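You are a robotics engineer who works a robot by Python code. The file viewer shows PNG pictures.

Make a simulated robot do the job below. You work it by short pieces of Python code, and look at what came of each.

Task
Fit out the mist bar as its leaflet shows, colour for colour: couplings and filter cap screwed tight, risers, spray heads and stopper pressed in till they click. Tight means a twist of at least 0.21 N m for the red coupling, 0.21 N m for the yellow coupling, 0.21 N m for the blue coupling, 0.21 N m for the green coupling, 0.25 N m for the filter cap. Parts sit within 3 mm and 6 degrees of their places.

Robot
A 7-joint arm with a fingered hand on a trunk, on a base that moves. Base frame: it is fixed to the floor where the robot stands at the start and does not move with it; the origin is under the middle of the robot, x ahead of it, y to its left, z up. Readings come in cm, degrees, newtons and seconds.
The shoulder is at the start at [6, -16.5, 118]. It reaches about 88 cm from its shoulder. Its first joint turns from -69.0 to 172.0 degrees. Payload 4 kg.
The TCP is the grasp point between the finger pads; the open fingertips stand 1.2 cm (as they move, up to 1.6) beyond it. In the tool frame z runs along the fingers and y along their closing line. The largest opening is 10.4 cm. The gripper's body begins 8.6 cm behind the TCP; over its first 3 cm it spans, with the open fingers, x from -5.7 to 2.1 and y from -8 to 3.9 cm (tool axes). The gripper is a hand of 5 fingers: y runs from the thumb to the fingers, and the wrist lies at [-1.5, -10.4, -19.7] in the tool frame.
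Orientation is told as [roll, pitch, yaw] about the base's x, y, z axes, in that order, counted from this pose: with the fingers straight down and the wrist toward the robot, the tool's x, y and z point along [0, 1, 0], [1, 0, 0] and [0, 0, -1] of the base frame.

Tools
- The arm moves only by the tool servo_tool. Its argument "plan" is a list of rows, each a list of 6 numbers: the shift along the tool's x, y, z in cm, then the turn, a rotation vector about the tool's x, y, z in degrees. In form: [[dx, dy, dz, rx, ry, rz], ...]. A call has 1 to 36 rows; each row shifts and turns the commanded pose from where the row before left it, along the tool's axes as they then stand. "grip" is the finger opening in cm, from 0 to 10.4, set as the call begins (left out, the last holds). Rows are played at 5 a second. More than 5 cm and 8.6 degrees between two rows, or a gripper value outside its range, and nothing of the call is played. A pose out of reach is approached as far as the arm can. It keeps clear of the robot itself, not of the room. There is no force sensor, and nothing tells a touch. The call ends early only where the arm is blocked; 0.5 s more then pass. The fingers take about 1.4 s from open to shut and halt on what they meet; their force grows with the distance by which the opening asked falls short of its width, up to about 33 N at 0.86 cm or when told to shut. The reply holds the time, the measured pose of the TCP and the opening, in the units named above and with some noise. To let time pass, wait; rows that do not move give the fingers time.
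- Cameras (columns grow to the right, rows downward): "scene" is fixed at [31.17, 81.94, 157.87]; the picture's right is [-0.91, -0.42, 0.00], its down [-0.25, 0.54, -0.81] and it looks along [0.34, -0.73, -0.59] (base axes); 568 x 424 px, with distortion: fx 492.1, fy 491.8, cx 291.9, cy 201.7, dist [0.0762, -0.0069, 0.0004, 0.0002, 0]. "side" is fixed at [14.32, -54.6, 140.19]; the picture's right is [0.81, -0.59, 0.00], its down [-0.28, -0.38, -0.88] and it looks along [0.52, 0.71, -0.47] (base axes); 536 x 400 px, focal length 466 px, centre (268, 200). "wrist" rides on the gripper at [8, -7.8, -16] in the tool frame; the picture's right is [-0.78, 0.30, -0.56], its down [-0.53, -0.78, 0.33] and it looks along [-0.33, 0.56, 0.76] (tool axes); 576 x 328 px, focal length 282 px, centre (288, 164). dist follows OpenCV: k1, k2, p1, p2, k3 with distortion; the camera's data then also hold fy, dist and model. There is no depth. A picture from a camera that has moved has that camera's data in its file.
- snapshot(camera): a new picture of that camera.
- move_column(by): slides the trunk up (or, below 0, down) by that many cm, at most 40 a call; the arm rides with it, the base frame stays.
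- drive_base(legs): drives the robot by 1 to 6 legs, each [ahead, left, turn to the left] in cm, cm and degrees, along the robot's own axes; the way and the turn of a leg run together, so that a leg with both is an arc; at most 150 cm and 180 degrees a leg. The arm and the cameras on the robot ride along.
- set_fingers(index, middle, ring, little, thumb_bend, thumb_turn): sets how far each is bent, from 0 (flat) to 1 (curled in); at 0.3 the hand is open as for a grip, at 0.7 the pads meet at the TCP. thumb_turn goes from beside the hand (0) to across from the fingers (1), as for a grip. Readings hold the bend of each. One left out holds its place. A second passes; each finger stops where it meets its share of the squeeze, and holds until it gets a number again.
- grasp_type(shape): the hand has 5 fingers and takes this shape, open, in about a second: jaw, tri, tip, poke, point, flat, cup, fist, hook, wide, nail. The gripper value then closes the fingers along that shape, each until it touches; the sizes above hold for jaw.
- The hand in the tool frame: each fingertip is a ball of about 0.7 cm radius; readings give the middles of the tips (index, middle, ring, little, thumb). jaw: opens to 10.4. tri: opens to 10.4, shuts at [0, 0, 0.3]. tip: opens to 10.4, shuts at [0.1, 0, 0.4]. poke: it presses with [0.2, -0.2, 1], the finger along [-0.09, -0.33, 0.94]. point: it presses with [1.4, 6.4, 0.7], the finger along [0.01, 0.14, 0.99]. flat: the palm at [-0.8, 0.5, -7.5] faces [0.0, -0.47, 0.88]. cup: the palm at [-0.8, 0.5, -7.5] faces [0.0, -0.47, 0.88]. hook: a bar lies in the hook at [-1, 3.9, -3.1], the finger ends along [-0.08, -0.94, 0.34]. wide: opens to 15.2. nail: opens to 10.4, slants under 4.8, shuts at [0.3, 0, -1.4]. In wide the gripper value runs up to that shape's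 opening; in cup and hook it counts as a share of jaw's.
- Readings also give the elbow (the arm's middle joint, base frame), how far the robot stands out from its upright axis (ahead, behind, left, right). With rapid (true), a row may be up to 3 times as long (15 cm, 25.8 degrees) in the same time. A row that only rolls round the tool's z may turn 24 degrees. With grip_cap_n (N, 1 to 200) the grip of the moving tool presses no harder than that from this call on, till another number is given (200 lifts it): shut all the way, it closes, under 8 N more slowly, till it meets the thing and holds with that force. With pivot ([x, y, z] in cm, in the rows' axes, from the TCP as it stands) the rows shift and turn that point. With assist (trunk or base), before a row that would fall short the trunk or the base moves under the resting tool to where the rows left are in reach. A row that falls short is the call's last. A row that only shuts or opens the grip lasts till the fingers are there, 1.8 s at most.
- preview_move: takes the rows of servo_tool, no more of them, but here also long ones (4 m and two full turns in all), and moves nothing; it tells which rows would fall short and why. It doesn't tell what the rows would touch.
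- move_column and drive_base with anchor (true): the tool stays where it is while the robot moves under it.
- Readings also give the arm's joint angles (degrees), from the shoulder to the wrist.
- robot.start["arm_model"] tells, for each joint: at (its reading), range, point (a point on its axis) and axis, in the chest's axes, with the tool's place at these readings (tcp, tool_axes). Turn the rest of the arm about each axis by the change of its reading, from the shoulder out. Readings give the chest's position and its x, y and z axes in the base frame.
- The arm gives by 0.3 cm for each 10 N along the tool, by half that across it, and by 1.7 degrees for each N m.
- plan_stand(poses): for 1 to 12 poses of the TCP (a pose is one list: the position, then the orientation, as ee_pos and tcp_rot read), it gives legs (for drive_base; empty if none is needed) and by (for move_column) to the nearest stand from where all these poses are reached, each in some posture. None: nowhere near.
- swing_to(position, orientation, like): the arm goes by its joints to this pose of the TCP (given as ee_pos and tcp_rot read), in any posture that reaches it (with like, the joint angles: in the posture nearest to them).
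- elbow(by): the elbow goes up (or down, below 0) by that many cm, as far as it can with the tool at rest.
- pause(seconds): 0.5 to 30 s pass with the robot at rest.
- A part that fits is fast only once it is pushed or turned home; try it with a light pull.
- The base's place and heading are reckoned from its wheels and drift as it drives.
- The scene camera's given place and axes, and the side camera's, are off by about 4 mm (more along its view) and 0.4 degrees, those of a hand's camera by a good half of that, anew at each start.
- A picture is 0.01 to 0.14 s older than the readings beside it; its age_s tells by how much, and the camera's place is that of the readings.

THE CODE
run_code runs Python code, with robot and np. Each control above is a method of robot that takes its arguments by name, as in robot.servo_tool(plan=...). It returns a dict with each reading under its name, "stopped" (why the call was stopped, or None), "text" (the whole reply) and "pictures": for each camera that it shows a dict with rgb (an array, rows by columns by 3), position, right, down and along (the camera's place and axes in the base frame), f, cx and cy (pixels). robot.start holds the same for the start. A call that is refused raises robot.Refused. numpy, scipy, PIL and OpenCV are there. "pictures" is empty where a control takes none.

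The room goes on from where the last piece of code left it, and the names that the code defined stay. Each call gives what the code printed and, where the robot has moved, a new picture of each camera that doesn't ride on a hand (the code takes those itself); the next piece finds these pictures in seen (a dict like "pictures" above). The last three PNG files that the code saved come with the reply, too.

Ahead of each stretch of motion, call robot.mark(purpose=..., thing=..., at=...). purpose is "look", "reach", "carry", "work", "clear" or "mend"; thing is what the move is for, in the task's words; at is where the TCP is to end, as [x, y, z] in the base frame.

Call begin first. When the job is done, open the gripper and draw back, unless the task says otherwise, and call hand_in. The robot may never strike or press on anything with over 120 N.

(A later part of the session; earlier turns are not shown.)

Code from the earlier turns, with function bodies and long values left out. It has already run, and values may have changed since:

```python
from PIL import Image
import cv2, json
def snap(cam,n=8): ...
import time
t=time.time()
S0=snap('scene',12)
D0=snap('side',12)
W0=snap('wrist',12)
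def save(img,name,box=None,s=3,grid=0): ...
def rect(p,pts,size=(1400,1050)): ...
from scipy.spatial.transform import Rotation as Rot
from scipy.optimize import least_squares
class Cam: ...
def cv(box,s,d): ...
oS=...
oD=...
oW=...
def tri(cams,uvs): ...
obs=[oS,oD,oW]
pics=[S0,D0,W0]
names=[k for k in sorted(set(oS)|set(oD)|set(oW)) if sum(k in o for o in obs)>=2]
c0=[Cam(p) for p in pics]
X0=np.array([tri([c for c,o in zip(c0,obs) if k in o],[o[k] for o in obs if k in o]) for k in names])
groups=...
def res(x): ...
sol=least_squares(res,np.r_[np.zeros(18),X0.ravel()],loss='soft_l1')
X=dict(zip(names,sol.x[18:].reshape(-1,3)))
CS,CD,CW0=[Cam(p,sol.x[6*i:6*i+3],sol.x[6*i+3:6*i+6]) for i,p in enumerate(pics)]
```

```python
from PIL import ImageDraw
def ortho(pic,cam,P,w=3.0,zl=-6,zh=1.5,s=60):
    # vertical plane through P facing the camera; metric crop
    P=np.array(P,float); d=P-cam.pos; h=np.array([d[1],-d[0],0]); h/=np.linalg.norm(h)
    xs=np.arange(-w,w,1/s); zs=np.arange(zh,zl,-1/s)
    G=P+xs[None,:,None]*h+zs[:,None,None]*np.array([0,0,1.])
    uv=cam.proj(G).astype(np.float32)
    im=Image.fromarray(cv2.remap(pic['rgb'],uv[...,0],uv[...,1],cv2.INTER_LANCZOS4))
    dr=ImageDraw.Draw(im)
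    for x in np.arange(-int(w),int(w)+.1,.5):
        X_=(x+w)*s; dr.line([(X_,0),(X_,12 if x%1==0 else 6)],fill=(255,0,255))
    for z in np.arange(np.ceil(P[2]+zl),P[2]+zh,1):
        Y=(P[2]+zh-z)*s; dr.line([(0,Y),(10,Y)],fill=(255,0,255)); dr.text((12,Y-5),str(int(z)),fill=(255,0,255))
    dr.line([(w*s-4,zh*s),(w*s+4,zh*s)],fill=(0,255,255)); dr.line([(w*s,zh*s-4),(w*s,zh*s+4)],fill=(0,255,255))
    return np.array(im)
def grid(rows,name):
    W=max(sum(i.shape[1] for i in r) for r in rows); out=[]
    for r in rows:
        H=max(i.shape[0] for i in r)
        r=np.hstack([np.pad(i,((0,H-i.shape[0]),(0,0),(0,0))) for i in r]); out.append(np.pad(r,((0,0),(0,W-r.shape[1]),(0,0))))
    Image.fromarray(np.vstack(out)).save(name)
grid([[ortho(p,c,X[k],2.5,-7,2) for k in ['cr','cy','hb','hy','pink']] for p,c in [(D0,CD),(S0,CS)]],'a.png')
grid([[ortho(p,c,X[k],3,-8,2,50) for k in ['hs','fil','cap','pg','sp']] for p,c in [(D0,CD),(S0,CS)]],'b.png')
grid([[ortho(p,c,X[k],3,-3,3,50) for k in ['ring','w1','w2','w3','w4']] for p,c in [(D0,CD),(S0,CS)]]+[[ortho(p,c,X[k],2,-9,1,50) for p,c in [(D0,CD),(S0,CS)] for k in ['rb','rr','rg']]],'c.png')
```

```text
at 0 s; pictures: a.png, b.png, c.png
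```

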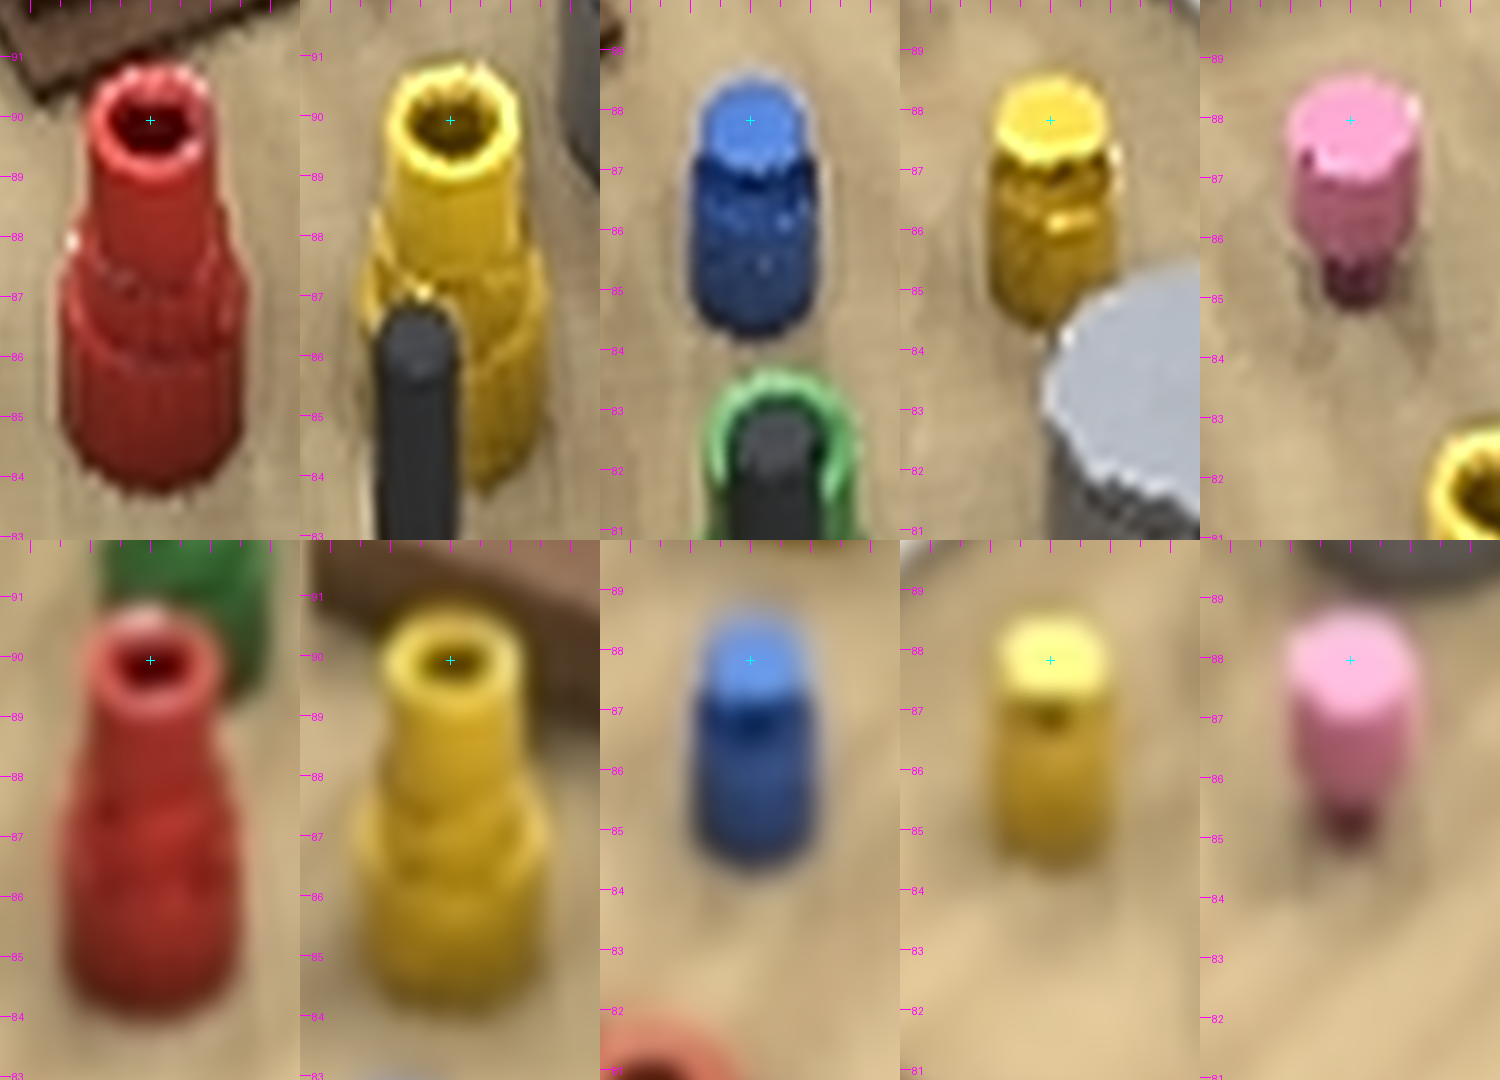

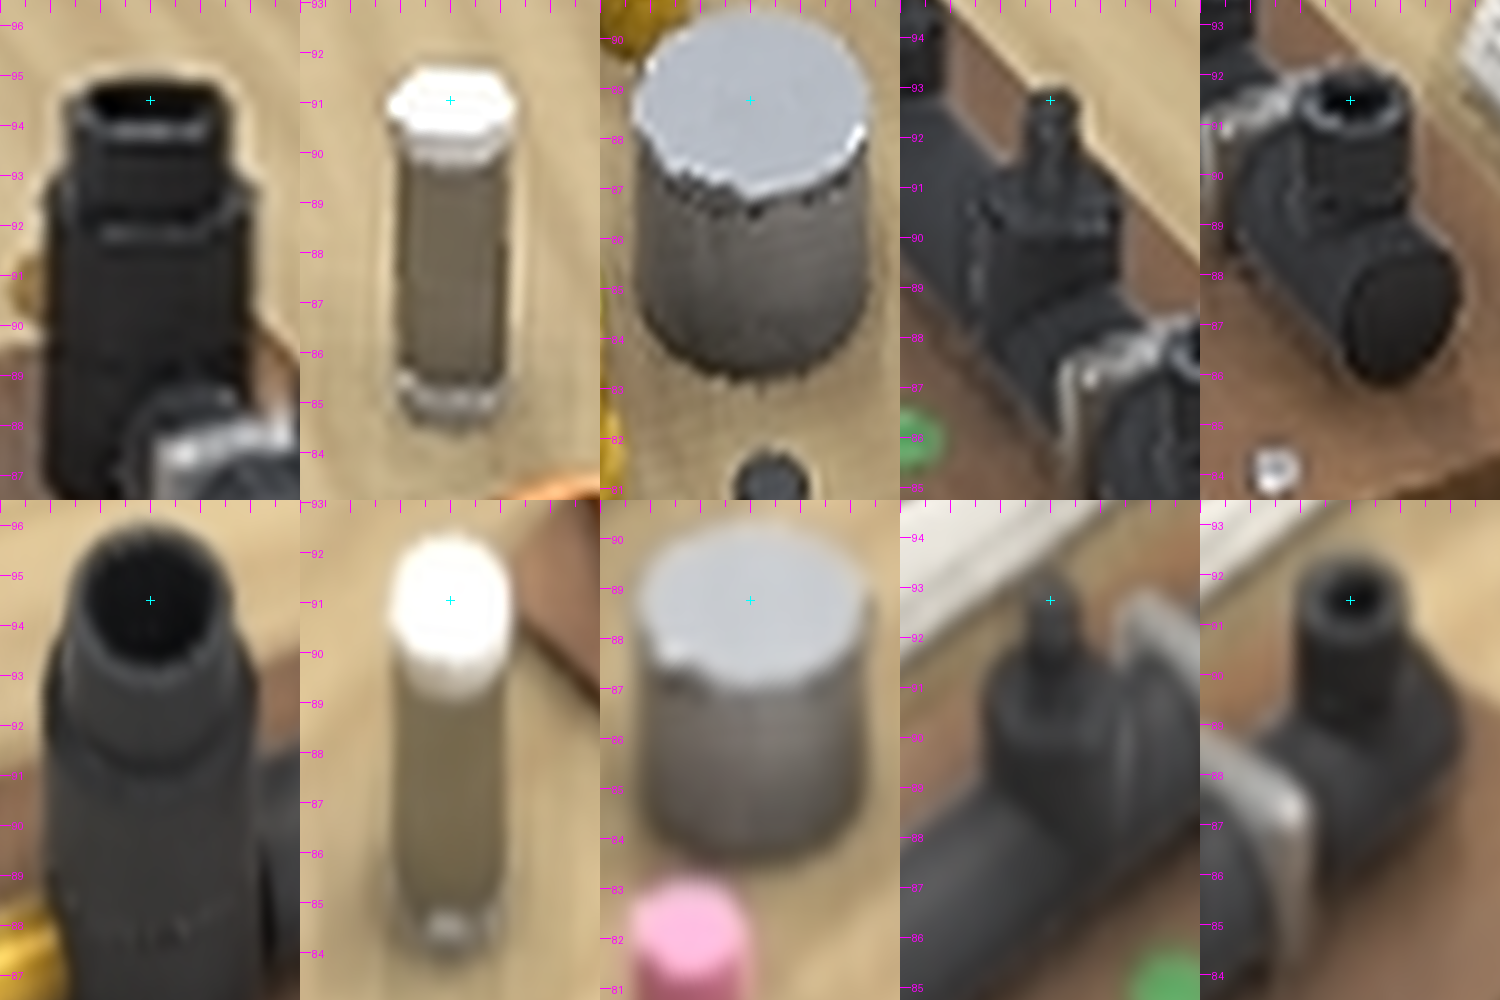

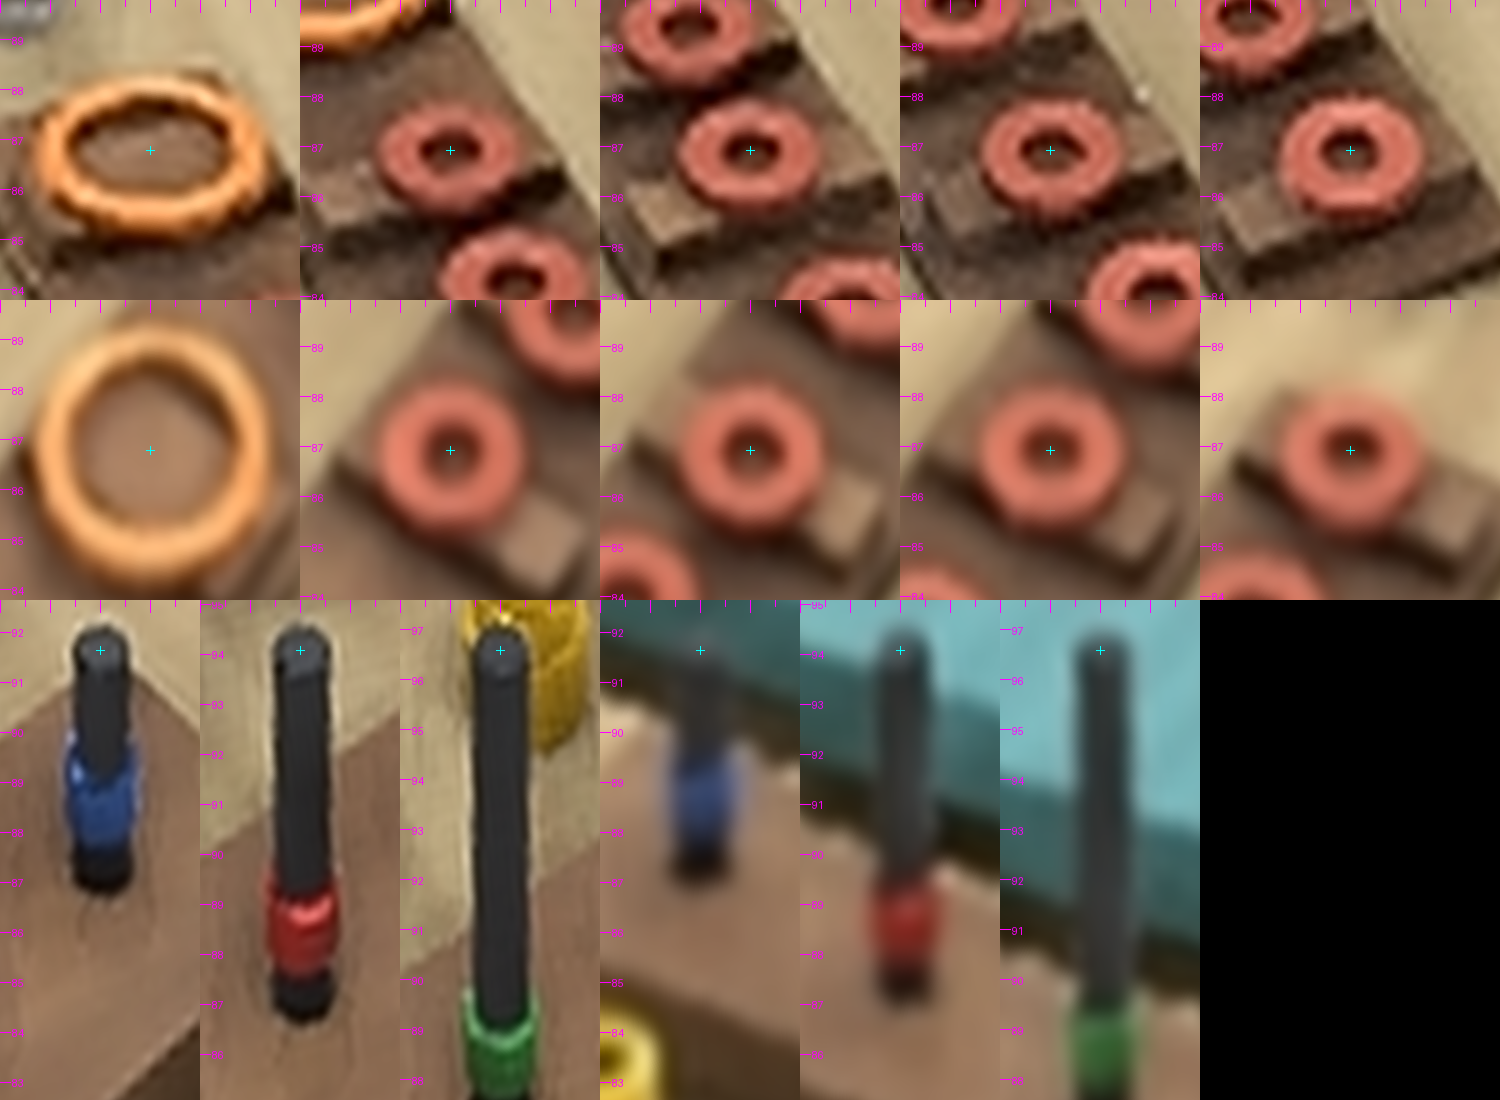

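```python
ZT=85.2
eb=X['dr']-X['dg']; eb[2]=0; eb/=np.linalg.norm(eb); ea=np.array([eb[1],-eb[0],0]); 
print('bar dir',np.degrees(np.arctan2(ea[1],ea[0])))
def ab(P): P=np.asarray(P); return np.stack([P@ea,P@eb,P[...,2]],-1)
for k in names: print(k,ab(X[k]),end='; ')
print()
print('edge scene',ab(CS.onz(np.array([[318,328],[400,243],[446,197],[221,423.]]),ZT)))
print('edge side',ab(CD.onz(np.array([[200,264],[261,398],[143,131.]]),ZT)))
print('back',ab(CS.onz(np.array([[60,248],[165,190.]]),ZT)))
Ltl=tri([CS,CD],[[163.3,107.2],[406.7,106.3]]); print('leaflet top left',ab(Ltl))
Ltr=tri([CS,CW0],[[289.6,54.3],[482,117.5]]); print('top right',ab(Ltr))
print('stand corner',ab(CS.onz(np.array([168.6,200.5]),ZT+.2)))
AM=robot.start['arm_model']
q0=np.array(AM['at']);PT=np.array(AM['point']);AX=np.array(AM['axis']);AX/=np.linalg.norm(AX,axis=1,keepdims=True);LIM=np.array(AM['range'])
def fk(q,full=False):
    R=np.eye(3);t=np.zeros(3);pts=[];axs=[]
    for i in range(7):
        pts.append(R@PT[i]+t);axs.append(R@AX[i])
        Ri=Rot.from_rotvec(AX[i]*np.radians(q[i]-q0[i])).as_matrix()
        t=R@(PT[i]-Ri@PT[i])+t;R=R@Ri
    p=R@np.array(AM['tcp'])+t;Rt=R@np.array(AM['tool_axes']).T
    return (p,Rt,np.array(pts),np.array(axs)) if full else (p,Rt)
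RB=np.array([[0,1,0],[1,0,0],[0,0,-1.]]).T
def Rrpy(r): return Rot.from_euler('xyz',r,degrees=True).as_matrix()@RB
def rpy(R): return Rot.from_matrix(R@RB.T).as_euler('xyz',degrees=True)
print(fk(np.zeros(7),True))
save(S0['rgb'],'a.png',(440,0,568,200),6,20)
save(S0['rgb'],'b.png',None,2.5,40)
```

```text
bar dir -14.911560733829935
B2 [63.474 69.284 86.771]; B3 [63.73  17.482 86.695]; K1 [46.401 -5.113 86.978]; L0 [76.366 30.504 85.452]; L1 [ 76.5   -11.687  85.671]; T1 [51.006 38.751 85.553]; T2 [52.573 13.04  85.54 ]; cap [68.462  3.115 88.774]; cb [84.547 35.665 89.938]; cg [54.693  0.388 89.937]; cr [52.073  6.567 89.94 ]; cy [61.612  0.68  89.932]; db [65.103 36.893 87.024]; dg [65.124 28.878 87.021]; dr [65.124 52.901 87.023]; dy [65.116 44.922 87.024]; fil [53.613 43.6   91.058]; hb [58.223  7.911 87.831]; hg [47.649 29.672 87.829]; hr [47.451 24.741 87.831]; hs [68.532 62.414 94.51 ]; hy [70.706 10.034 87.833]; pb [68.513 36.873 92.757]; pg [68.574 28.923 92.748]; pink [64.929 10.105 87.961]; pr [68.508 52.918 92.758]; py [68.475 44.883 92.759]; rb [64.74  -8.601 91.646]; rg [54.778 -8.577 96.594]; ring [54.21  35.159 86.798]; rr [59.779 -8.537 94.083]; ry [49.777 -8.519 99.054]; s2 [65.108 67.965 87.032]; s3 [65.154 18.835 87.036]; s4 [72.131 18.925 87.036]; sp [68.524 21.89  91.491]; w1 [54.864 28.397 86.932]; w2 [54.755 24.36  86.934]; w3 [55.    19.531 86.928]; w4 [55.527 15.211 86.928]; 
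edge scene [[ 43.088  38.278  85.2  ]
 [ 43.347   7.707  85.2  ]
 [ 43.334 -15.081  85.2  ]
 [ 43.699  62.104  85.2  ]]
edge side [[ 43.538  27.545  85.2  ]
 [ 43.59   -6.916  85.2  ]
 [ 44.577 113.289  85.2  ]]
back [[ 99.812  56.476  85.2  ]
 [100.039  27.997  85.2  ]]
leaflet top left [ 91.138  30.435 111.845]
top right [ 91.164 -11.297 111.838]
stand corner [95.489 30.496 85.4  ]
(array([  2.421, -14.983, -88.034]), array([[ 0. ,  0.8, -0.6],
       [ 1. , -0. , -0. ],
       [-0. , -0.6, -0.8]]), array([[  5.79 ,  -9.44 ,   0.01 ],
       [  5.787, -16.44 ,   0.016],
       [  5.8  , -16.45 , -10.184],
       [  7.841, -16.467, -33.986],
       [  5.865, -16.466, -44.235],
       [  5.904, -16.482, -65.99 ],
       [  5.917, -16.482, -71.494]]), array([[ 0.   , -1.   ,  0.   ],
       [-1.   , -0.   , -0.002],
       [ 0.002, -0.   , -1.   ],
       [-0.   , -1.   ,  0.   ],
       [ 0.002, -0.   , -1.   ],
       [-0.   , -1.   ,  0.   ],
       [ 0.002, -0.   , -1.   ]]))
at 0 s; pictures: a.png, b.png
```

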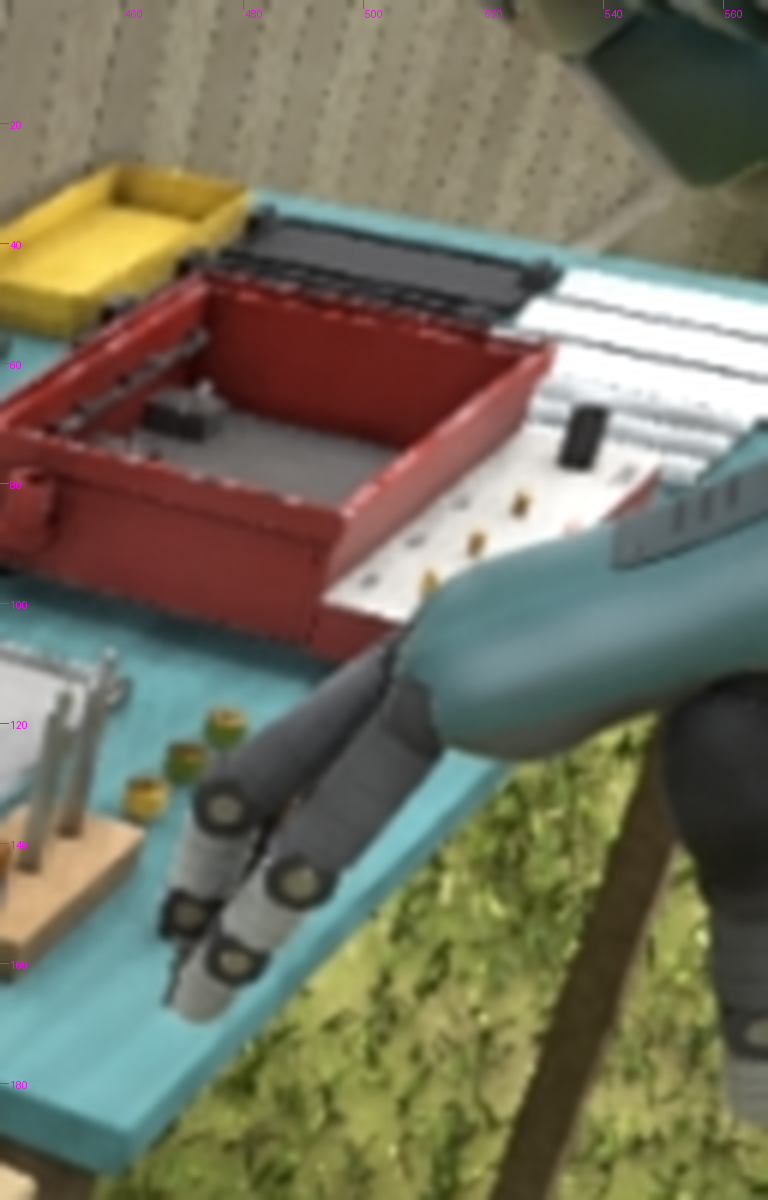

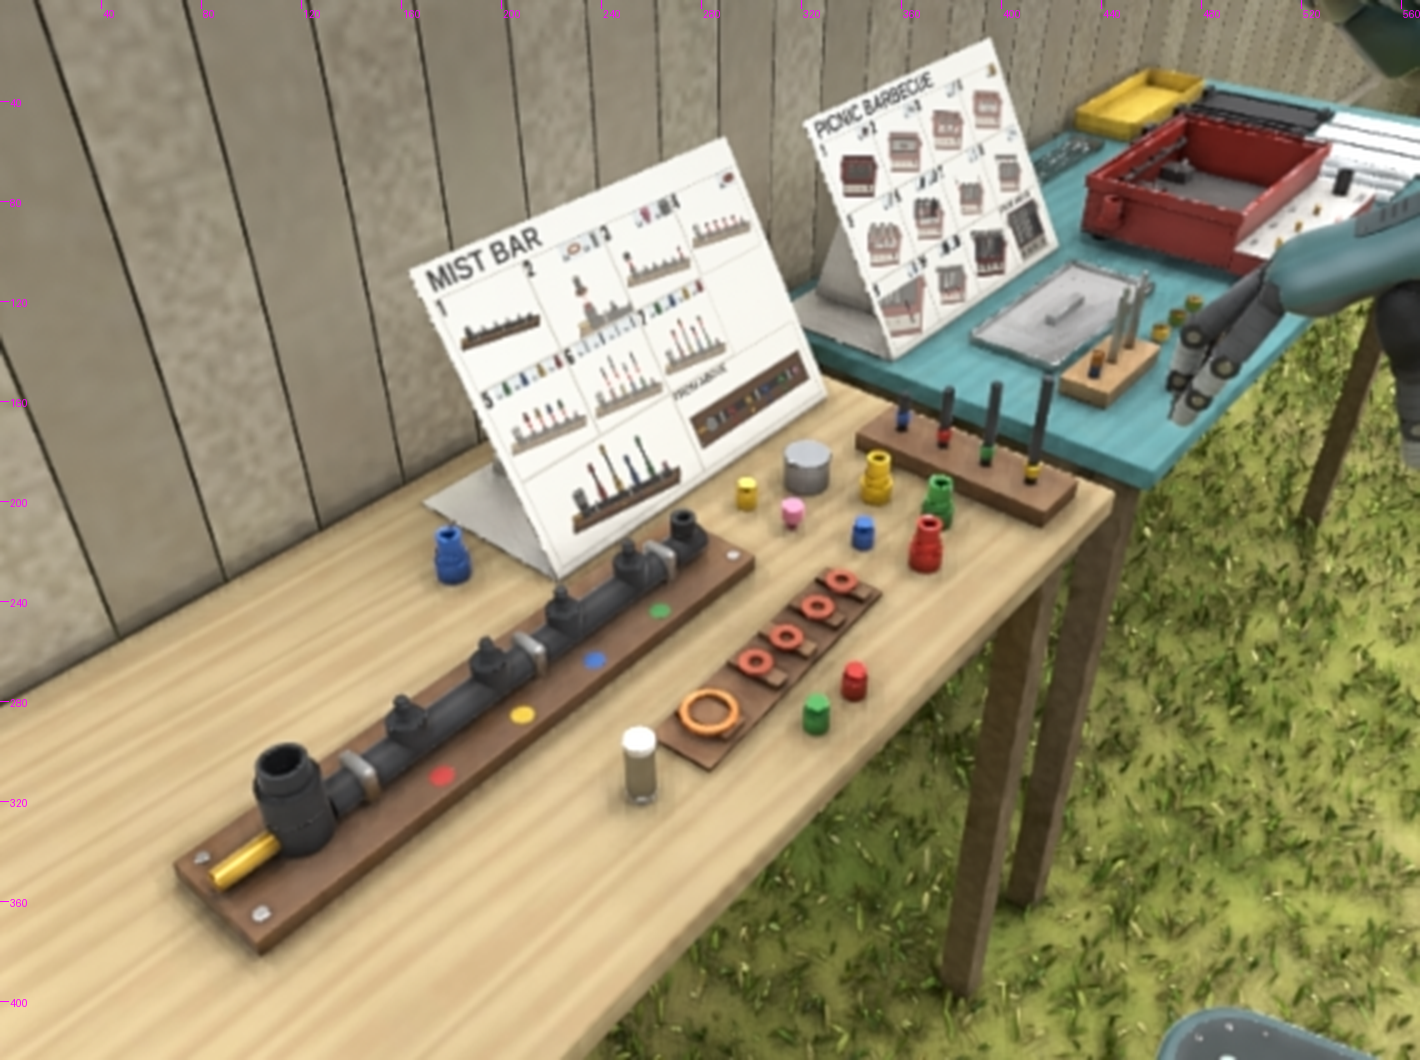

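```python
def rodr(a,th):
    K=np.array([[0,-a[2],a[1]],[a[2],0,-a[0]],[-a[1],a[0],0]]); return np.eye(3)+np.sin(th)*K+(1-np.cos(th))*K@K
_p,_R,PT0,AX0=fk(np.zeros(7),True); TCP0,RT0=_p,_R
def fk(q,full=False):
    R=np.eye(3);t=np.zeros(3);pts=[];axs=[]
    for i in range(7):
        pts.append(R@PT0[i]+t);axs.append(R@AX0[i])
        Ri=rodr(AX0[i],np.radians(q[i]))
        t=R@(PT0[i]-Ri@PT0[i])+t;R=R@Ri
    p=R@TCP0+t;Rt=R@RT0
    return (p,Rt,np.array(pts),np.array(axs)) if full else (p,Rt)
WT=RT0.T@(PT0[5]-TCP0); FT=RT0.T@AX0[6]; print('wrist in tool',WT,'flange axis',FT)
SH=PT0[1]
def wrap(a): return (a+180)%360-180
def ik_all(p,R,n=72):
    # all solutions (chest frame) over the elbow circle; returns q (m,7), elbow (m,3)
    W=p+R@WT; d=W-SH; L=np.linalg.norm(d)
    L1=np.hypot(34,2.0);L2=np.hypot(32,2.0)
    if L>L1+L2-0.5: return np.zeros((0,7)),np.zeros((0,3))
    q4=np.pi-np.arccos((L1**2+L2**2-L*L)/(2*L1*L2))+np.arctan2(2,34)*1+np.arctan2(2,32)*1
    q4b=np.pi-np.arccos((L1**2+L2**2-L*L)/(2*L1*L2))+np.arctan2(2,34)+np.arctan2(2,32)
    R4=rodr(np.array([0,-1.,0]),q4); e0=np.array([2,0,-34.]); w0=e0+R4@np.array([-2,0,-32.])
    Ra=Rot.align_vectors([d/L],[w0/np.linalg.norm(w0)])[0].as_matrix()
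    R3=Rot.from_rotvec(np.outer(np.arange(n)*2*np.pi/n,d/L)).as_matrix()@Ra
    e=Rot.from_matrix(R3).as_euler('YXZ',degrees=True); qa=-e
    Rw=np.transpose(R3@R4,(0,2,1))@R@RT0.T
    e2=-Rot.from_matrix(Rw).as_euler('ZYZ',degrees=True)
    Q=[];E=[]
    for A in (qa,np.c_[wrap(qa[:,0]+180),wrap(180-qa[:,1]),wrap(qa[:,2]+180)]):
        for B in (e2,np.c_[wrap(e2[:,0]+180),-e2[:,1],wrap(e2[:,2]+180)]):
            Q.append(np.c_[A,np.full(n,np.degrees(q4)),B]);E.append(SH+R3@e0)
    Q=np.vstack(Q);E=np.vstack(E); ok=((Q>LIM[:,0])&(Q<LIM[:,1])).all(1)
    return Q[ok],E[ok]
p,R=fk(q0);Q,E=ik_all(p,R); i=np.argmin(np.abs(Q-q0).sum(1)); print(Q[i],fk(Q[i])[0],p)
def yawmap(Pab,stand,h,yaws=range(-180,181,10),mg=3):
    s=''
    for y in yaws:
        p=np.array([Pab[0]-stand[0],Pab[1]-stand[1],Pab[2]-h]); Q,E=ik_all(p,Rrpy([0,0,y]))
        ok=((Q>LIM[:,0]+mg)&(Q<LIM[:,1]-mg)).all(1)
        a=(ok&(Q[:,5]<0)).any(); b=(ok&(Q[:,5]>0)).any()
        s+=('|' if y%90==0 else '')+('B' if a and b else '-' if a else '+' if b else '.')
    return s
T=dict(hs=(68.5,62.4,95),pr=(68.5,53,94),pg=(68.5,29,94),cb=(84.5,35.7,89),cap=(68.5,3,88),ry=(49.8,-8.5,97),hg=(47.6,29.7,87),cr=(52,6.5,89),w1=(55,28,87),top=(68.5,45,108))
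for st,h in [((15,45),118),((15,45),128),((15,45),138),((20,48),128),((20,48),138)]:
    print(st,h)
    for k,v in T.items(): print('%4s'%k,yawmap(v,st,h))
```

```text
wrist in tool [ -1.506 -10.449 -19.721] flange axis [-0.     0.602  0.799]
[ 130.584   -1.041  -71.843  114.158  100.94  -104.913  117.195] [26.595 15.893  2.312] [26.63 15.89  2.32]
(15, 45) 118
  hs |.........|..BBBBBBB|BBBBBBBBB|BBBBBBB..|.
  pr |BBBB+++BB|BBBBBBBBB|BBBBBBBBB|BBBBBBBBB|B
  pg |BBBB++BBB|BBBBBBBBB|BBBBBBBBB|BBBBBBBBB|B
  cb |.........|BBBBBBBBB|BBBBBBBBB|.........|.
 cap |BBBBBBBBB|BBBBBBBBB|BBBBBBBBB|BBBBBBBBB|B
  ry |BBBBBBBBB|BBBBBBBBB|BBBBBBBBB|BBBBBBBBB|B
  hg |BBBBBBBBB|B++......|......BBB|BBBBBBBBB|B
  cr |BBBBBBBBB|BBBBBBBBB|BBBBBBBBB|BBBBBBBBB|B
  w1 |BBBBBBB++|+BBBBBBBB|BBBBBBBBB|BBBBBBBBB|B
 top |B+..+BBBB|BBBBBBBBB|BBBBBBBBB|BBBBBBBBB|B
(15, 45) 128
  hs |.........|...BBBBBB|BBBBBBBBB|BBBBBB...|.
  pr |B..++++BB|BBBBBBBBB|BBBBBBBBB|BBBBBBBBB|B
  pg |BBBB++BBB|BBBBBBBBB|BBBBBBBBB|BBBBBBBBB|B
  cb |.........|..BBBBBBB|BBBBBBBB.|.........|.
 cap |.BBBBBBBB|BBBBBBBBB|BBBBBBBBB|BB.......|.
  ry |BBBBBBBBB|BBBBBBBBB|BBBBBBBBB|BBBBBBBBB|B
  hg |BBBBBBBBB|BBBBBBBB-|--BBBBBBB|BBBBBBBBB|B
  cr |BBBBBBBBB|BBBBBBBBB|BBBBBBBBB|BBBBBBBBB|B
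  w1 |BBBBBBB++|BBBBBBBB-|-BBBBBBBB|BBBBBBBBB|B
 top |BBBB++BBB|BBBBBBBBB|BBBBBBBBB|BBBBBBBBB|B
(15, 45) 138
  hs |.........|....BBBBB|BBBBBBBBB|BBBB.....|.
  pr |........B|BBBBBBBBB|BBBBBBBBB|BBBBBB...|.
  pg |BBB+++BBB|BBBBBBBBB|BBBBBBBBB|BBBBBBBBB|B
  cb |.........|....BBBBB|BBBBBB...|.........|.
 cap |....BBBBB|BBBBBBBBB|BBBBBBBB.|.........|.
  ry |BBBBBBBBB|BBBBBBBBB|BBBBBBBBB|BBBBBBBBB|B
  hg |BBBBBBBBB|BBBBBBBB-|--BBBBBBB|BBBBBBBBB|B
  cr |BBBBBBBBB|BBBB---BB|BBBBBBBBB|BBBBBBBBB|B
  w1 |BBBBBBBBB|BBBBBBB--|--BBBBBBB|BBBBBBBBB|B
 top |BBBBB++BB|BBBBBBBBB|BBBBBBBBB|BBBBBBBBB|B
(20, 48) 128
  hs |BBB.....+|BBBBBBBBB|BBBBBBBBB|BBBBBBBBB|B
  pr |BBBBBB++B|BBBBBBBBB|BBBBBBBBB|BBBBBBBBB|B
  pg |BBBBB+++B|BBBBBBBBB|BBBBBBBBB|BBBBBBBBB|B
  cb |.......BB|BBBBBBBBB|BBBBBBBBB|BB.......|.
 cap |BBBBBBBBB|BBBBBBBBB|BBBBBBBBB|BBBBBBBBB|B
  ry |BBBBBBBBB|BBBBBBBBB|BBBBBBBBB|BBBBBBBBB|B
  hg |BBBBBBBBB|BBBBB....|...BBBBBB|BBBBBBBBB|B
  cr |BBBBBBBBB|BBBB-BBBB|BBBBBBBBB|BBBBBBBBB|B
  w1 |BBBBBBBBB|BBBBBBB--|-BBBBBBBB|BBBBBBBBB|B
 top |BBBBBB+BB|BBBBBBBBB|BBBBBBBBB|BBBBBBBBB|B
(20, 48) 138
  hs |.........|.BBBBBBBB|BBBBBBBBB|BBBBBBBB.|.
  pr |BBBBB+++B|BBBBBBBBB|BBBBBBBBB|BBBBBBBBB|B
  pg |BBBB++BBB|BBBBBBBBB|BBBBBBBBB|BBBBBBBBB|B
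  cb |.........|.BBBBBBBB|BBBBBBBB.|.........|.
 cap |..BBBBBBB|BBBBBBBBB|BBBBBBBBB|.........|.
  ry |BBBBBBBBB|BBBBBBBBB|BBBBBBBBB|BBBBBBBBB|B
  hg |BBBBBBBBB|BBBBBBBB-|BBBBBBBBB|BBBBBBBBB|B
  cr |BBBBBBBBB|BBB----BB|BBBBBBBBB|BBBBBBBBB|B
  w1 |BBBBBBBBB|BBBBBBB--|-BBBBBBBB|BBBBBBBBB|B
 top |BBBBBB++B|BBBBBBBBB|BBBBBBBBB|BBBBBBBBB|B
at 0 s; pictures: none, as the robot has not moved
```

```python
def margin(Q): return np.minimum(Q-LIM[:,0],LIM[:,1]-Q).min(-1)
def best(Pab,stand,h,y,sign=-1):
    p=np.array([Pab[0]-stand[0],Pab[1]-stand[1],Pab[2]-h]); Q,E=ik_all(p,Rrpy([0,0,y]))
    ok=(np.sign(Q[:,5])==sign)&(Q[:,1]<90)&(Q[:,2]<60)
    if not ok.any(): return None
    Q,E=Q[ok],E[ok]; mid=LIM.mean(1);hr=(LIM[:,1]-LIM[:,0])/2
    c=(((Q-mid)/hr)**6).sum(1); i=np.argmin(c); return Q[i],E[i]+[stand[0],stand[1],h]
for k in ['hs','pg','hg','ry']:
    print(k)
    for y in range(-90,151,30):
        r=best(T[k],(16,46),132,y); print(y,None if r is None else (np.round(r[0]),np.round(r[1]),round(margin(r[0]))))
def W(a,b,z): return a*ea+b*eb+np.array([0,0,z])
Y0=np.degrees(np.arctan2(ea[1],ea[0]))
poses=[list(W(*T[k]))+[0,0,Y0+y] for k,y in [('hs',-40),('hs',100),('pg',-40),('pg',100),('cb',-40),('ry',0),('hg',0),('hg',90),('cap',0),('top',0)]]
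print(robot.plan_stand(poses=[[float(v) for v in p] for p in poses]))
```

```text
hs
-90 None
-60 (array([  73.,  -16., -100.,   56.,   54., -103.,  136.]), array([ 52.,  41., 122.]), 7)
-30 (array([ 70.,  -6., -97.,  75.,  38., -96., 114.]), array([ 53.,  35., 120.]), 17)
0 (array([ 66.,   4., -92.,  86.,  29., -83.,  88.]), array([ 53.,  29., 118.]), 27)
30 (array([ 58.,  11., -80.,  90.,  31., -67.,  50.]), array([ 51.,  25., 114.]), 34)
60 (array([ 57.,  13., -75.,  84.,  53., -56.,   8.]), array([ 50.,  24., 114.]), 36)
90 (array([ 60.,  10., -74.,  72.,  81., -60., -38.]), array([ 51.,  26., 116.]), 33)
120 (array([ 66.,   1., -76.,  52.,  99., -75., -77.]), array([ 53.,  31., 118.]), 24)
150 None
pg
-90 (array([  82.,   30., -110.,   89.,   66., -100.,  155.]), array([ 52.,  14., 127.]), 15)
-60 (array([  74.,   38., -101.,  102.,   44.,  -96.,  130.]), array([ 48.,  10., 124.]), 19)
-30 (array([ 57.,  48., -82., 110.,  27., -85.,  97.]), array([ 42.,   6., 119.]), 30)
0 (array([ 43.,  54., -65., 111.,  29., -65.,  60.]), array([ 37.,   3., 117.]), 33)
30 (array([ 38.,  56., -56., 106.,  52., -51.,  16.]), array([ 35.,   2., 117.]), 38)
60 (array([ 40.,  53., -52.,  95.,  82., -55., -34.]), array([ 37.,   3., 116.]), 49)
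90 (array([ 49.,  47., -58.,  81.,  98., -71., -70.]), array([ 41.,   6., 117.]), 44)
120 (array([  63.,   41.,  -74.,   68.,  109.,  -84., -100.]), array([ 46.,   9., 120.]), 31)
150 (array([  70.,   33.,  -86.,   58.,  110.,  -97., -125.]), array([ 50.,  13., 122.]), 18)
hg
-90 (array([ -15.,  -11.,  -13.,  120.,  -53., -106.,   84.]), array([15., 37., 99.]), 9)
-60 (array([-22.,  -0., -17., 127., -42., -93.,  67.]), array([ 11.,  30., 100.]), 17)
-30 (array([-25.,  20., -20., 133., -23., -82.,  58.]), array([ 10.,  19., 102.]), 11)
0 (array([  1.,  62., -55., 134.,  -5., -66.,  76.]), array([ 23.,   0., 114.]), 10)
30 (array([  0.,  70., -51., 130.,  12., -41.,  45.]), array([ 23.,  -2., 119.]), 14)
60 (array([  6.,  71., -50., 123.,  57., -32., -15.]), array([ 24.,  -2., 120.]), 21)
90 (array([ 13.,  66., -49., 116.,  86., -50., -62.]), array([ 27.,  -1., 117.]), 28)
120 (array([ 35.,  62., -69., 108.,  96., -65., -88.]), array([ 33.,   0., 118.]), 36)
150 (array([  48.,   55.,  -82.,  104.,   97.,  -79., -107.]), array([ 38.,   3., 118.]), 36)
ry
-90 (array([ 24.,   1.,  57., 110., -37., -87.,  19.]), array([ 37.,  28., 101.]), 24)
-60 (array([-22.,  39.,  37., 113.,  20., -83.,  45.]), array([ 14.,   7., 108.]), 31)
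-30 (array([-22.,  35.,  47., 109.,  39., -75.,   6.]), array([ 13.,   9., 106.]), 35)
0 (array([-24.,  41.,  49.,  99.,  64., -74., -29.]), array([ 13.,   6., 109.]), 41)
30 (array([-24.,  51.,  44.,  86.,  85., -81., -60.]), array([ 15.,   2., 113.]), 34)
60 (array([-24.,  67.,  27.,  72., 107., -84., -91.]), array([ 18.,  -2., 120.]), 31)
90 (array([   7.,   80.,  -20.,   61.,  120.,  -92., -120.]), array([ 24.,  -4., 126.]), 23)
120 (array([  52.,   78.,  -70.,   57.,  115., -101., -144.]), array([ 29.,  -3., 127.]), 14)
150 (array([  71.,   76.,  -94.,   62.,  106., -104., -165.]), array([ 31.,  -3., 129.]), 7)
{'stopped': None, 'text': 'legs: [[30.0, 45.0, 0.0]]\nby: 10.0', 'legs': [[30.0, 45.0, 0.0]], 'by': 10.0, 'pictures': {}}
at 0 s; pictures: scene, side
```

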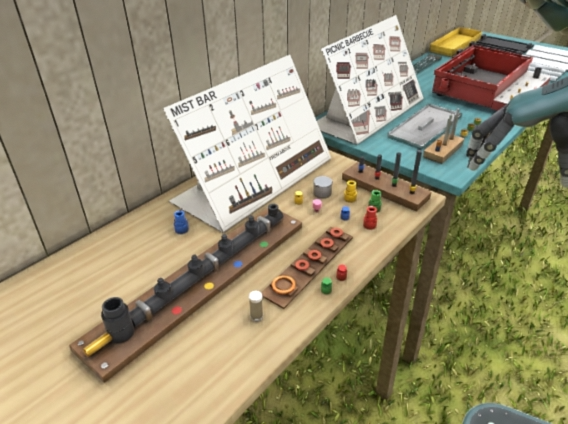

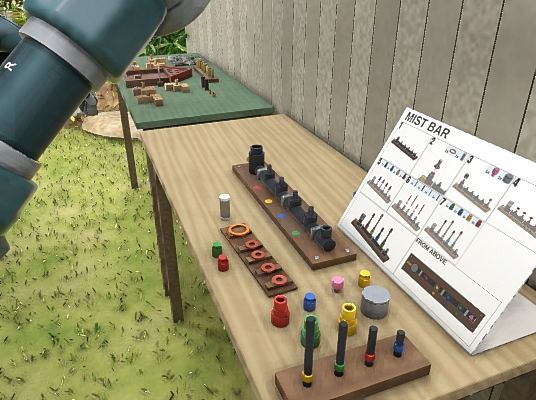

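```python
LOG=[]
def rd(r,show=True):
    global last
    last=r; LOG.append({k:v for k,v in r.items() if k!='pictures'})
    if show: print('t',r['t'],'pos',r['ee_pos'],'rot',r['tcp_rot'],'w',r['width'],'stop',r['stopped'],'q',r['joint angles'],'chest',r['chest position'])
    return r
def L(v): return [round(float(x),3) for x in v]
robot.mark(purpose='reach',thing='sealing ring',at=L(X['ring']+[0,0,8]))
tgt=W(16,46,0); th=np.radians(Y0)
# an arc: way and turn run together
M=np.array([[np.sin(th)/th,-(1-np.cos(th))/th],[(1-np.cos(th))/th,np.sin(th)/th]])
leg=np.linalg.solve(M,tgt[:2]); print(tgt,leg)
r=rd(robot.drive_base(legs=[[float(leg[0]),float(leg[1]),float(Y0)]])); print(r['text'])
r=rd(robot.move_column(by=14,anchor=True))
r=rd(robot.grasp_type(shape='tri')); print(r['text'])
S1=snap('scene',4);D1=snap('side',4);W1=snap('wrist',6)
save(W1['rgb'],'c.png',None,2.5,40);save(S1['rgb'],'a.png',None,2.5,40)
```

```text
[27.298 40.334  0.   ] [21.895 43.658]
t 3.3 pos [57.61, 48.21, 120.21] rot [0.1, 0.2, -14.9] w 10.35 stop None q [129.6, -1.3, -71.2, 114.2, 100.4, -105.8, 117.3] chest [27.73, 39.76, 118.08]
t: 3.3
ee_pos: [57.61, 48.21, 120.21]
tcp_rot: [0.1, 0.2, -14.9]
width: 10.35
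shape: jaw
bend: [0.3, 0.3, 0.3, 0.3, 0.3, 0.97]
fingertips: [[0.57, 5.77, 0.3], [-1.08, 5.86, 0.33], [-2.81, 5.93, -0.03], [-4.33, 5.74, -1.91], [0.0, -5.95, 0.15]]
joint angles: [129.6, -1.3, -71.2, 114.2, 100.4, -105.8, 117.3]
elbow: [54.48, 18.27, 139.94]
trunk travel left (down, up): [-67.5, 23.5]
robot x, y, heading: [27.59, 39.94, -14.7]
stands out: [40.1, 24.0, 24.0, 24.0]
chest position: [27.73, 39.76, 118.08]
chest axes: [[0.9665, -0.2566, -0.0019], [0.2566, 0.9665, 0.0003], [0.0018, -0.0008, 1.0]]
t 6.0 pos [57.63, 48.13, 120.04] rot [0.1, 0.1, -14.9] w 10.35 stop None q [120.4, -7.1, -87.0, 126.3, 87.0, -96.9, 133.1] chest [27.85, 39.72, 132.02]
t 7.0 pos [57.7, 48.16, 120.18] rot [0.1, 0.1, -14.9] w 10.19 stop None q [120.5, -7.1, -86.9, 126.2, 87.1, -96.9, 133.0] chest [27.85, 39.71, 132.01]
t: 7.0
ee_pos: [57.7, 48.16, 120.18]
tcp_rot: [0.1, 0.1, -14.9]
width: 10.19
shape: tri
bend: [0.31, 0.3, 0.93, 0.91, 0.3, 0.97]
fingertips: [[0.95, 5.83, 0.3], [-0.93, 5.93, 0.4], [-2.49, -0.73, -5.28], [-3.71, -0.88, -5.45], [0.0, -5.95, 0.15]]
joint angles: [120.5, -7.1, -86.9, 126.2, 87.1, -96.9, 133.0]
elbow: [58.57, 21.08, 149.0]
trunk travel left (down, up): [-81.5, 9.5]
robot x, y, heading: [27.61, 39.97, -14.7]
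stands out: [43.2, 24.0, 24.0, 24.0]
chest position: [27.85, 39.71, 132.01]
chest axes: [[0.9665, -0.2567, -0.0018], [0.2567, 0.9665, 0.0003], [0.0017, -0.0008, 1.0]]
at 7 s; pictures: scene, side, c.png, a.png
```

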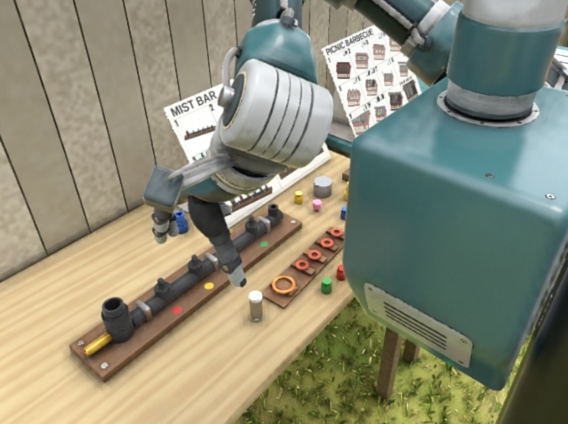

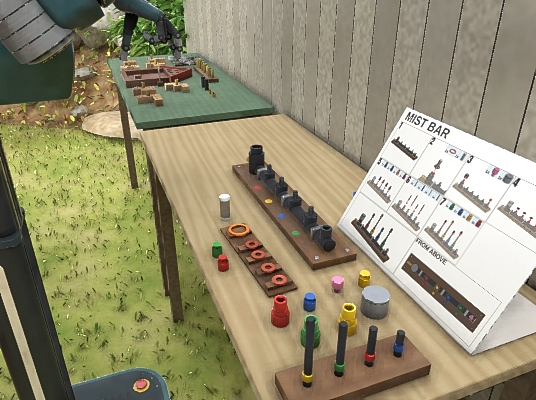

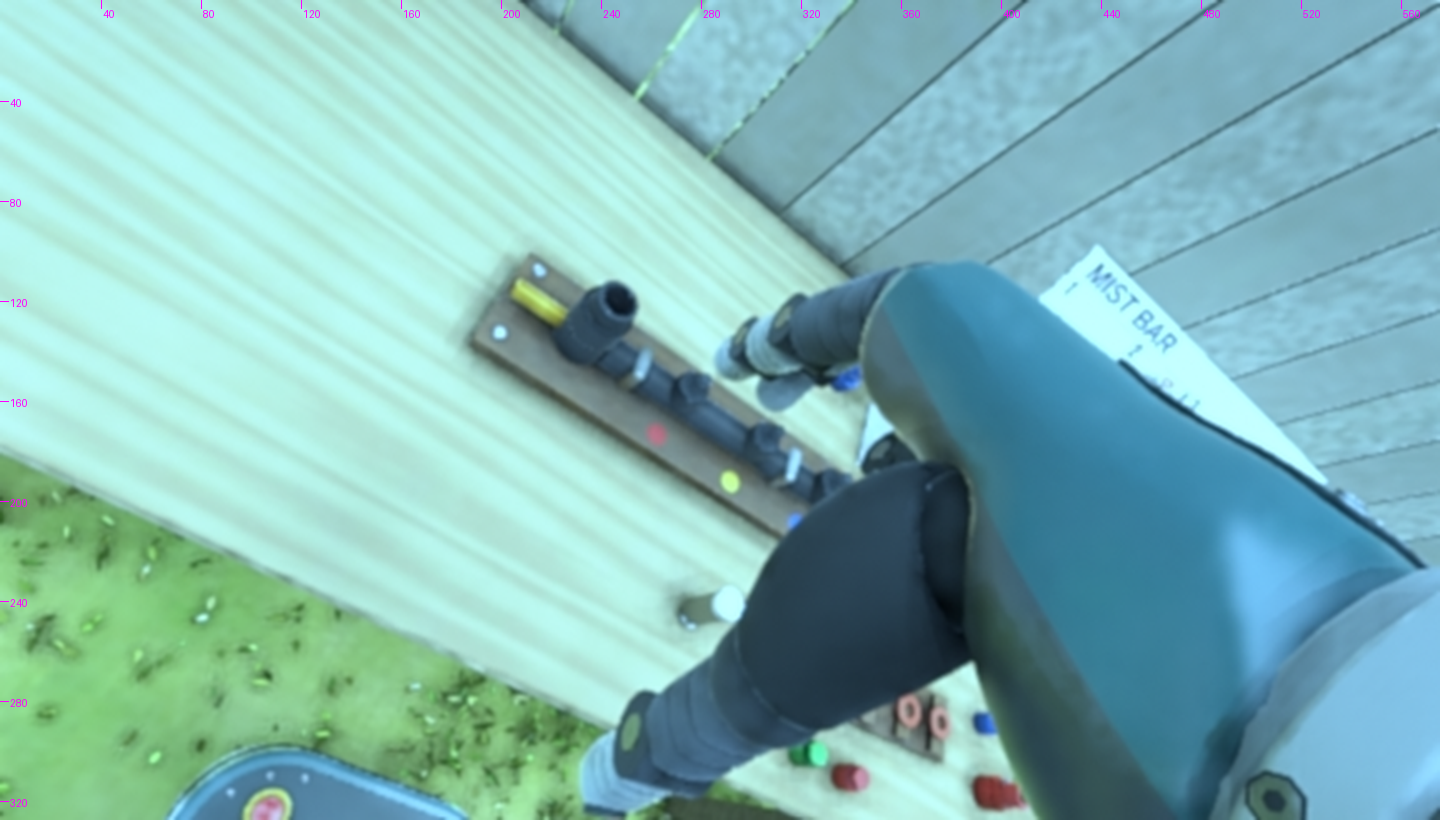

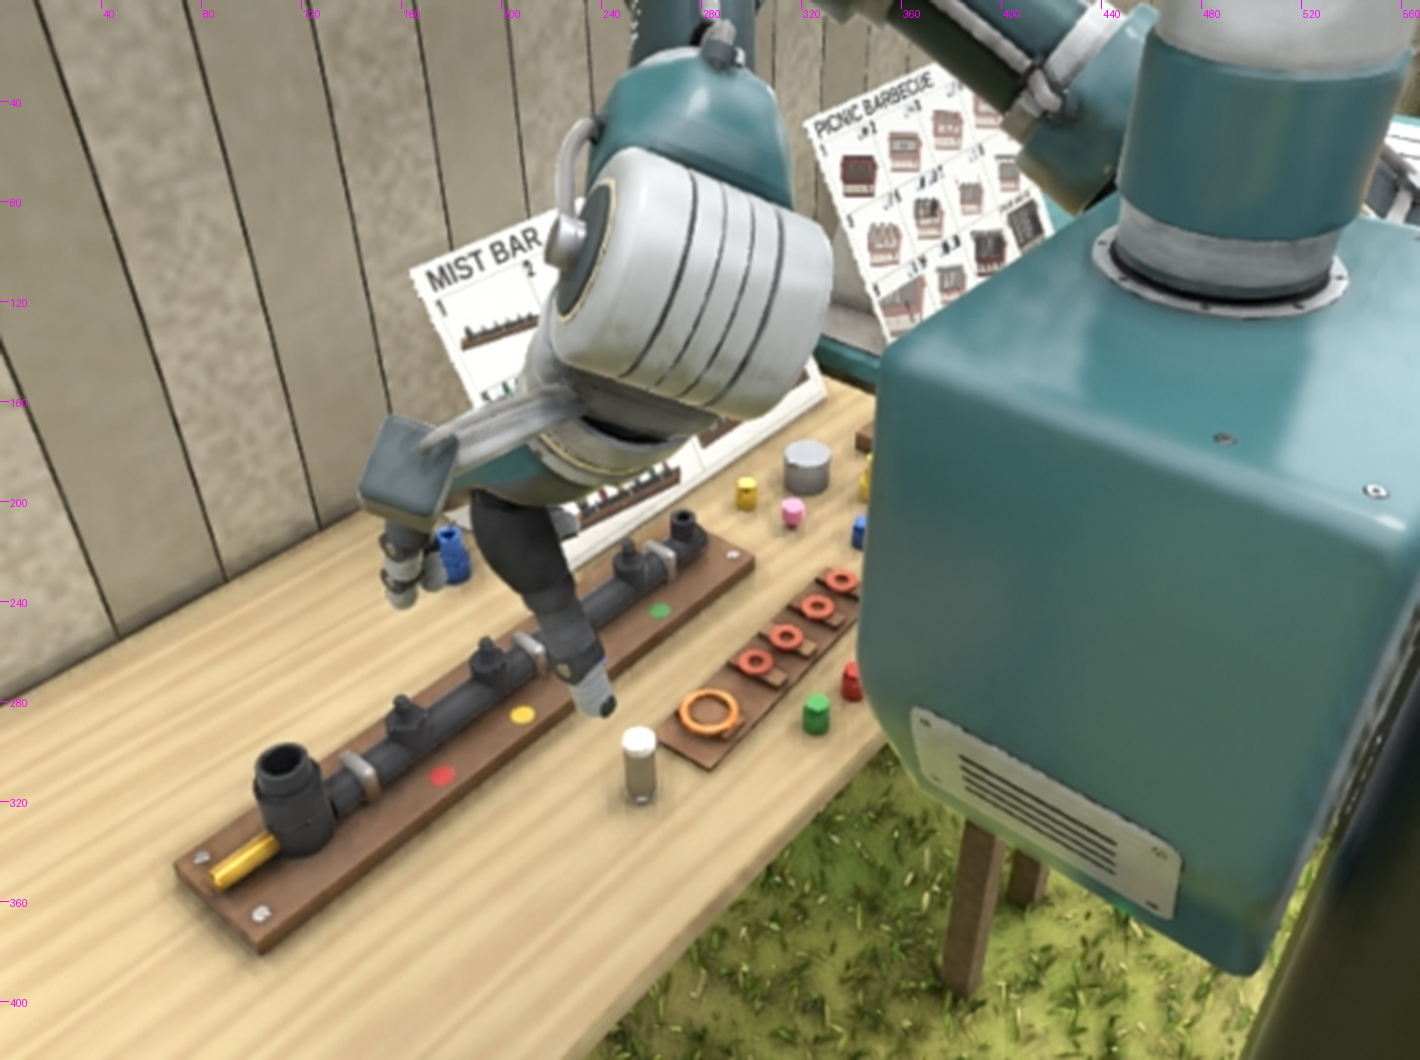

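```python
for i in range(2):
    p=robot.snapshot(camera='wrist'); print(p['text'],p['taken'],{a:b for a,b in p['pictures']['wrist'].items() if a!='rgb'})
EM=np.array([ea,eb,[0,0,1.]])   # base -> table frame
import copy
from scipy import ndimage as ndi
def toT(c):
    c=copy.copy(c); c.pos=EM@c.pos; c.R=EM@c.R; return c
XT={k:EM@v for k,v in X.items()}
CST,CDT=toT(CS),toT(CD)
CAL=dict(base=np.zeros(4),wc=sol.x[12:18].copy())
def Rz(d): return rodr(np.array([0,0,1.]),np.radians(d))
PIV=np.array([60,35,90.])
def rep2T(p,R,base=None):
    b=CAL['base'] if base is None else base; Z=Rz(b[3])
    return Z@(EM@p-PIV)+PIV+b[:3], Z@EM@R
def T2rep(p,R):
    b=CAL['base']; Z=Rz(b[3])
    return EM.T@(Z.T@(p-b[:3]-PIV)+PIV), EM.T@Z.T@R
def wcam(pic,wc=None,base=None):
    wc=CAL['wc'] if wc is None else wc
    c=Cam(pic,wc[:3],wc[3:]); c.pos,c.R=rep2T(c.pos,c.R,base); return c
def overlay(pic,cam,pts,box=None,s=4,cols=None,r=1):
    im=Image.fromarray(pic['rgb'])
    if box is None: box=(0,0,im.width,im.height)
    box=tuple(int(round(b)) for b in box)
    im=im.crop(box); im=im.resize((int(im.width*s),int(im.height*s)),Image.LANCZOS); d=ImageDraw.Draw(im)
    for j,P in enumerate(pts):
        P=np.asarray(P)
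        if P.size==0: continue
        uv=(cam.proj(P) if P.shape[-1]==3 else P).reshape(-1,2); col=(cols or [(255,0,255),(255,255,0),(0,255,255),(255,0,0)])[j%4]
        for u,v in uv:
            x=(u-box[0]+.5)*s;y=(v-box[1]+.5)*s; d.ellipse([x-r,y-r,x+r,y+r],fill=col)
    return np.array(im)
rr=last; pT,RT=rep2T(np.array(rr['ee_pos']),Rrpy(rr['tcp_rot'])); tipsT=pT+np.array(rr['fingertips'])@RT.T
Image.fromarray(overlay(W1,wcam(W1),[np.array(list(XT.values())),tipsT],(180,90,420,328),6,r=2)).save('a.png')
grid([[overlay(S1,CST,[tipsT],(140,200,270,300),6,r=2),overlay(D1,CDT,[tipsT],(100,0,210,100),6,r=2)]],'b.png')
```

```text
taken  {'position': array([ 52.14,  57.97, 136.11]), 'right': array([ 0.088, -0.826,  0.556]), 'down': array([-0.889, -0.318, -0.331]), 'along': array([ 0.45 , -0.465, -0.762]), 'f': 282.3, 'cx': 288.0, 'cy': 164.0, 'age_s': 0.075}
taken  {'position': array([ 52.14,  57.97, 136.11]), 'right': array([ 0.088, -0.826,  0.556]), 'down': array([-0.889, -0.318, -0.331]), 'along': array([ 0.45 , -0.465, -0.762]), 'f': 282.3, 'cx': 288.0, 'cy': 164.0, 'age_s': 0.075}
at 7 s; pictures: a.png, b.png
```

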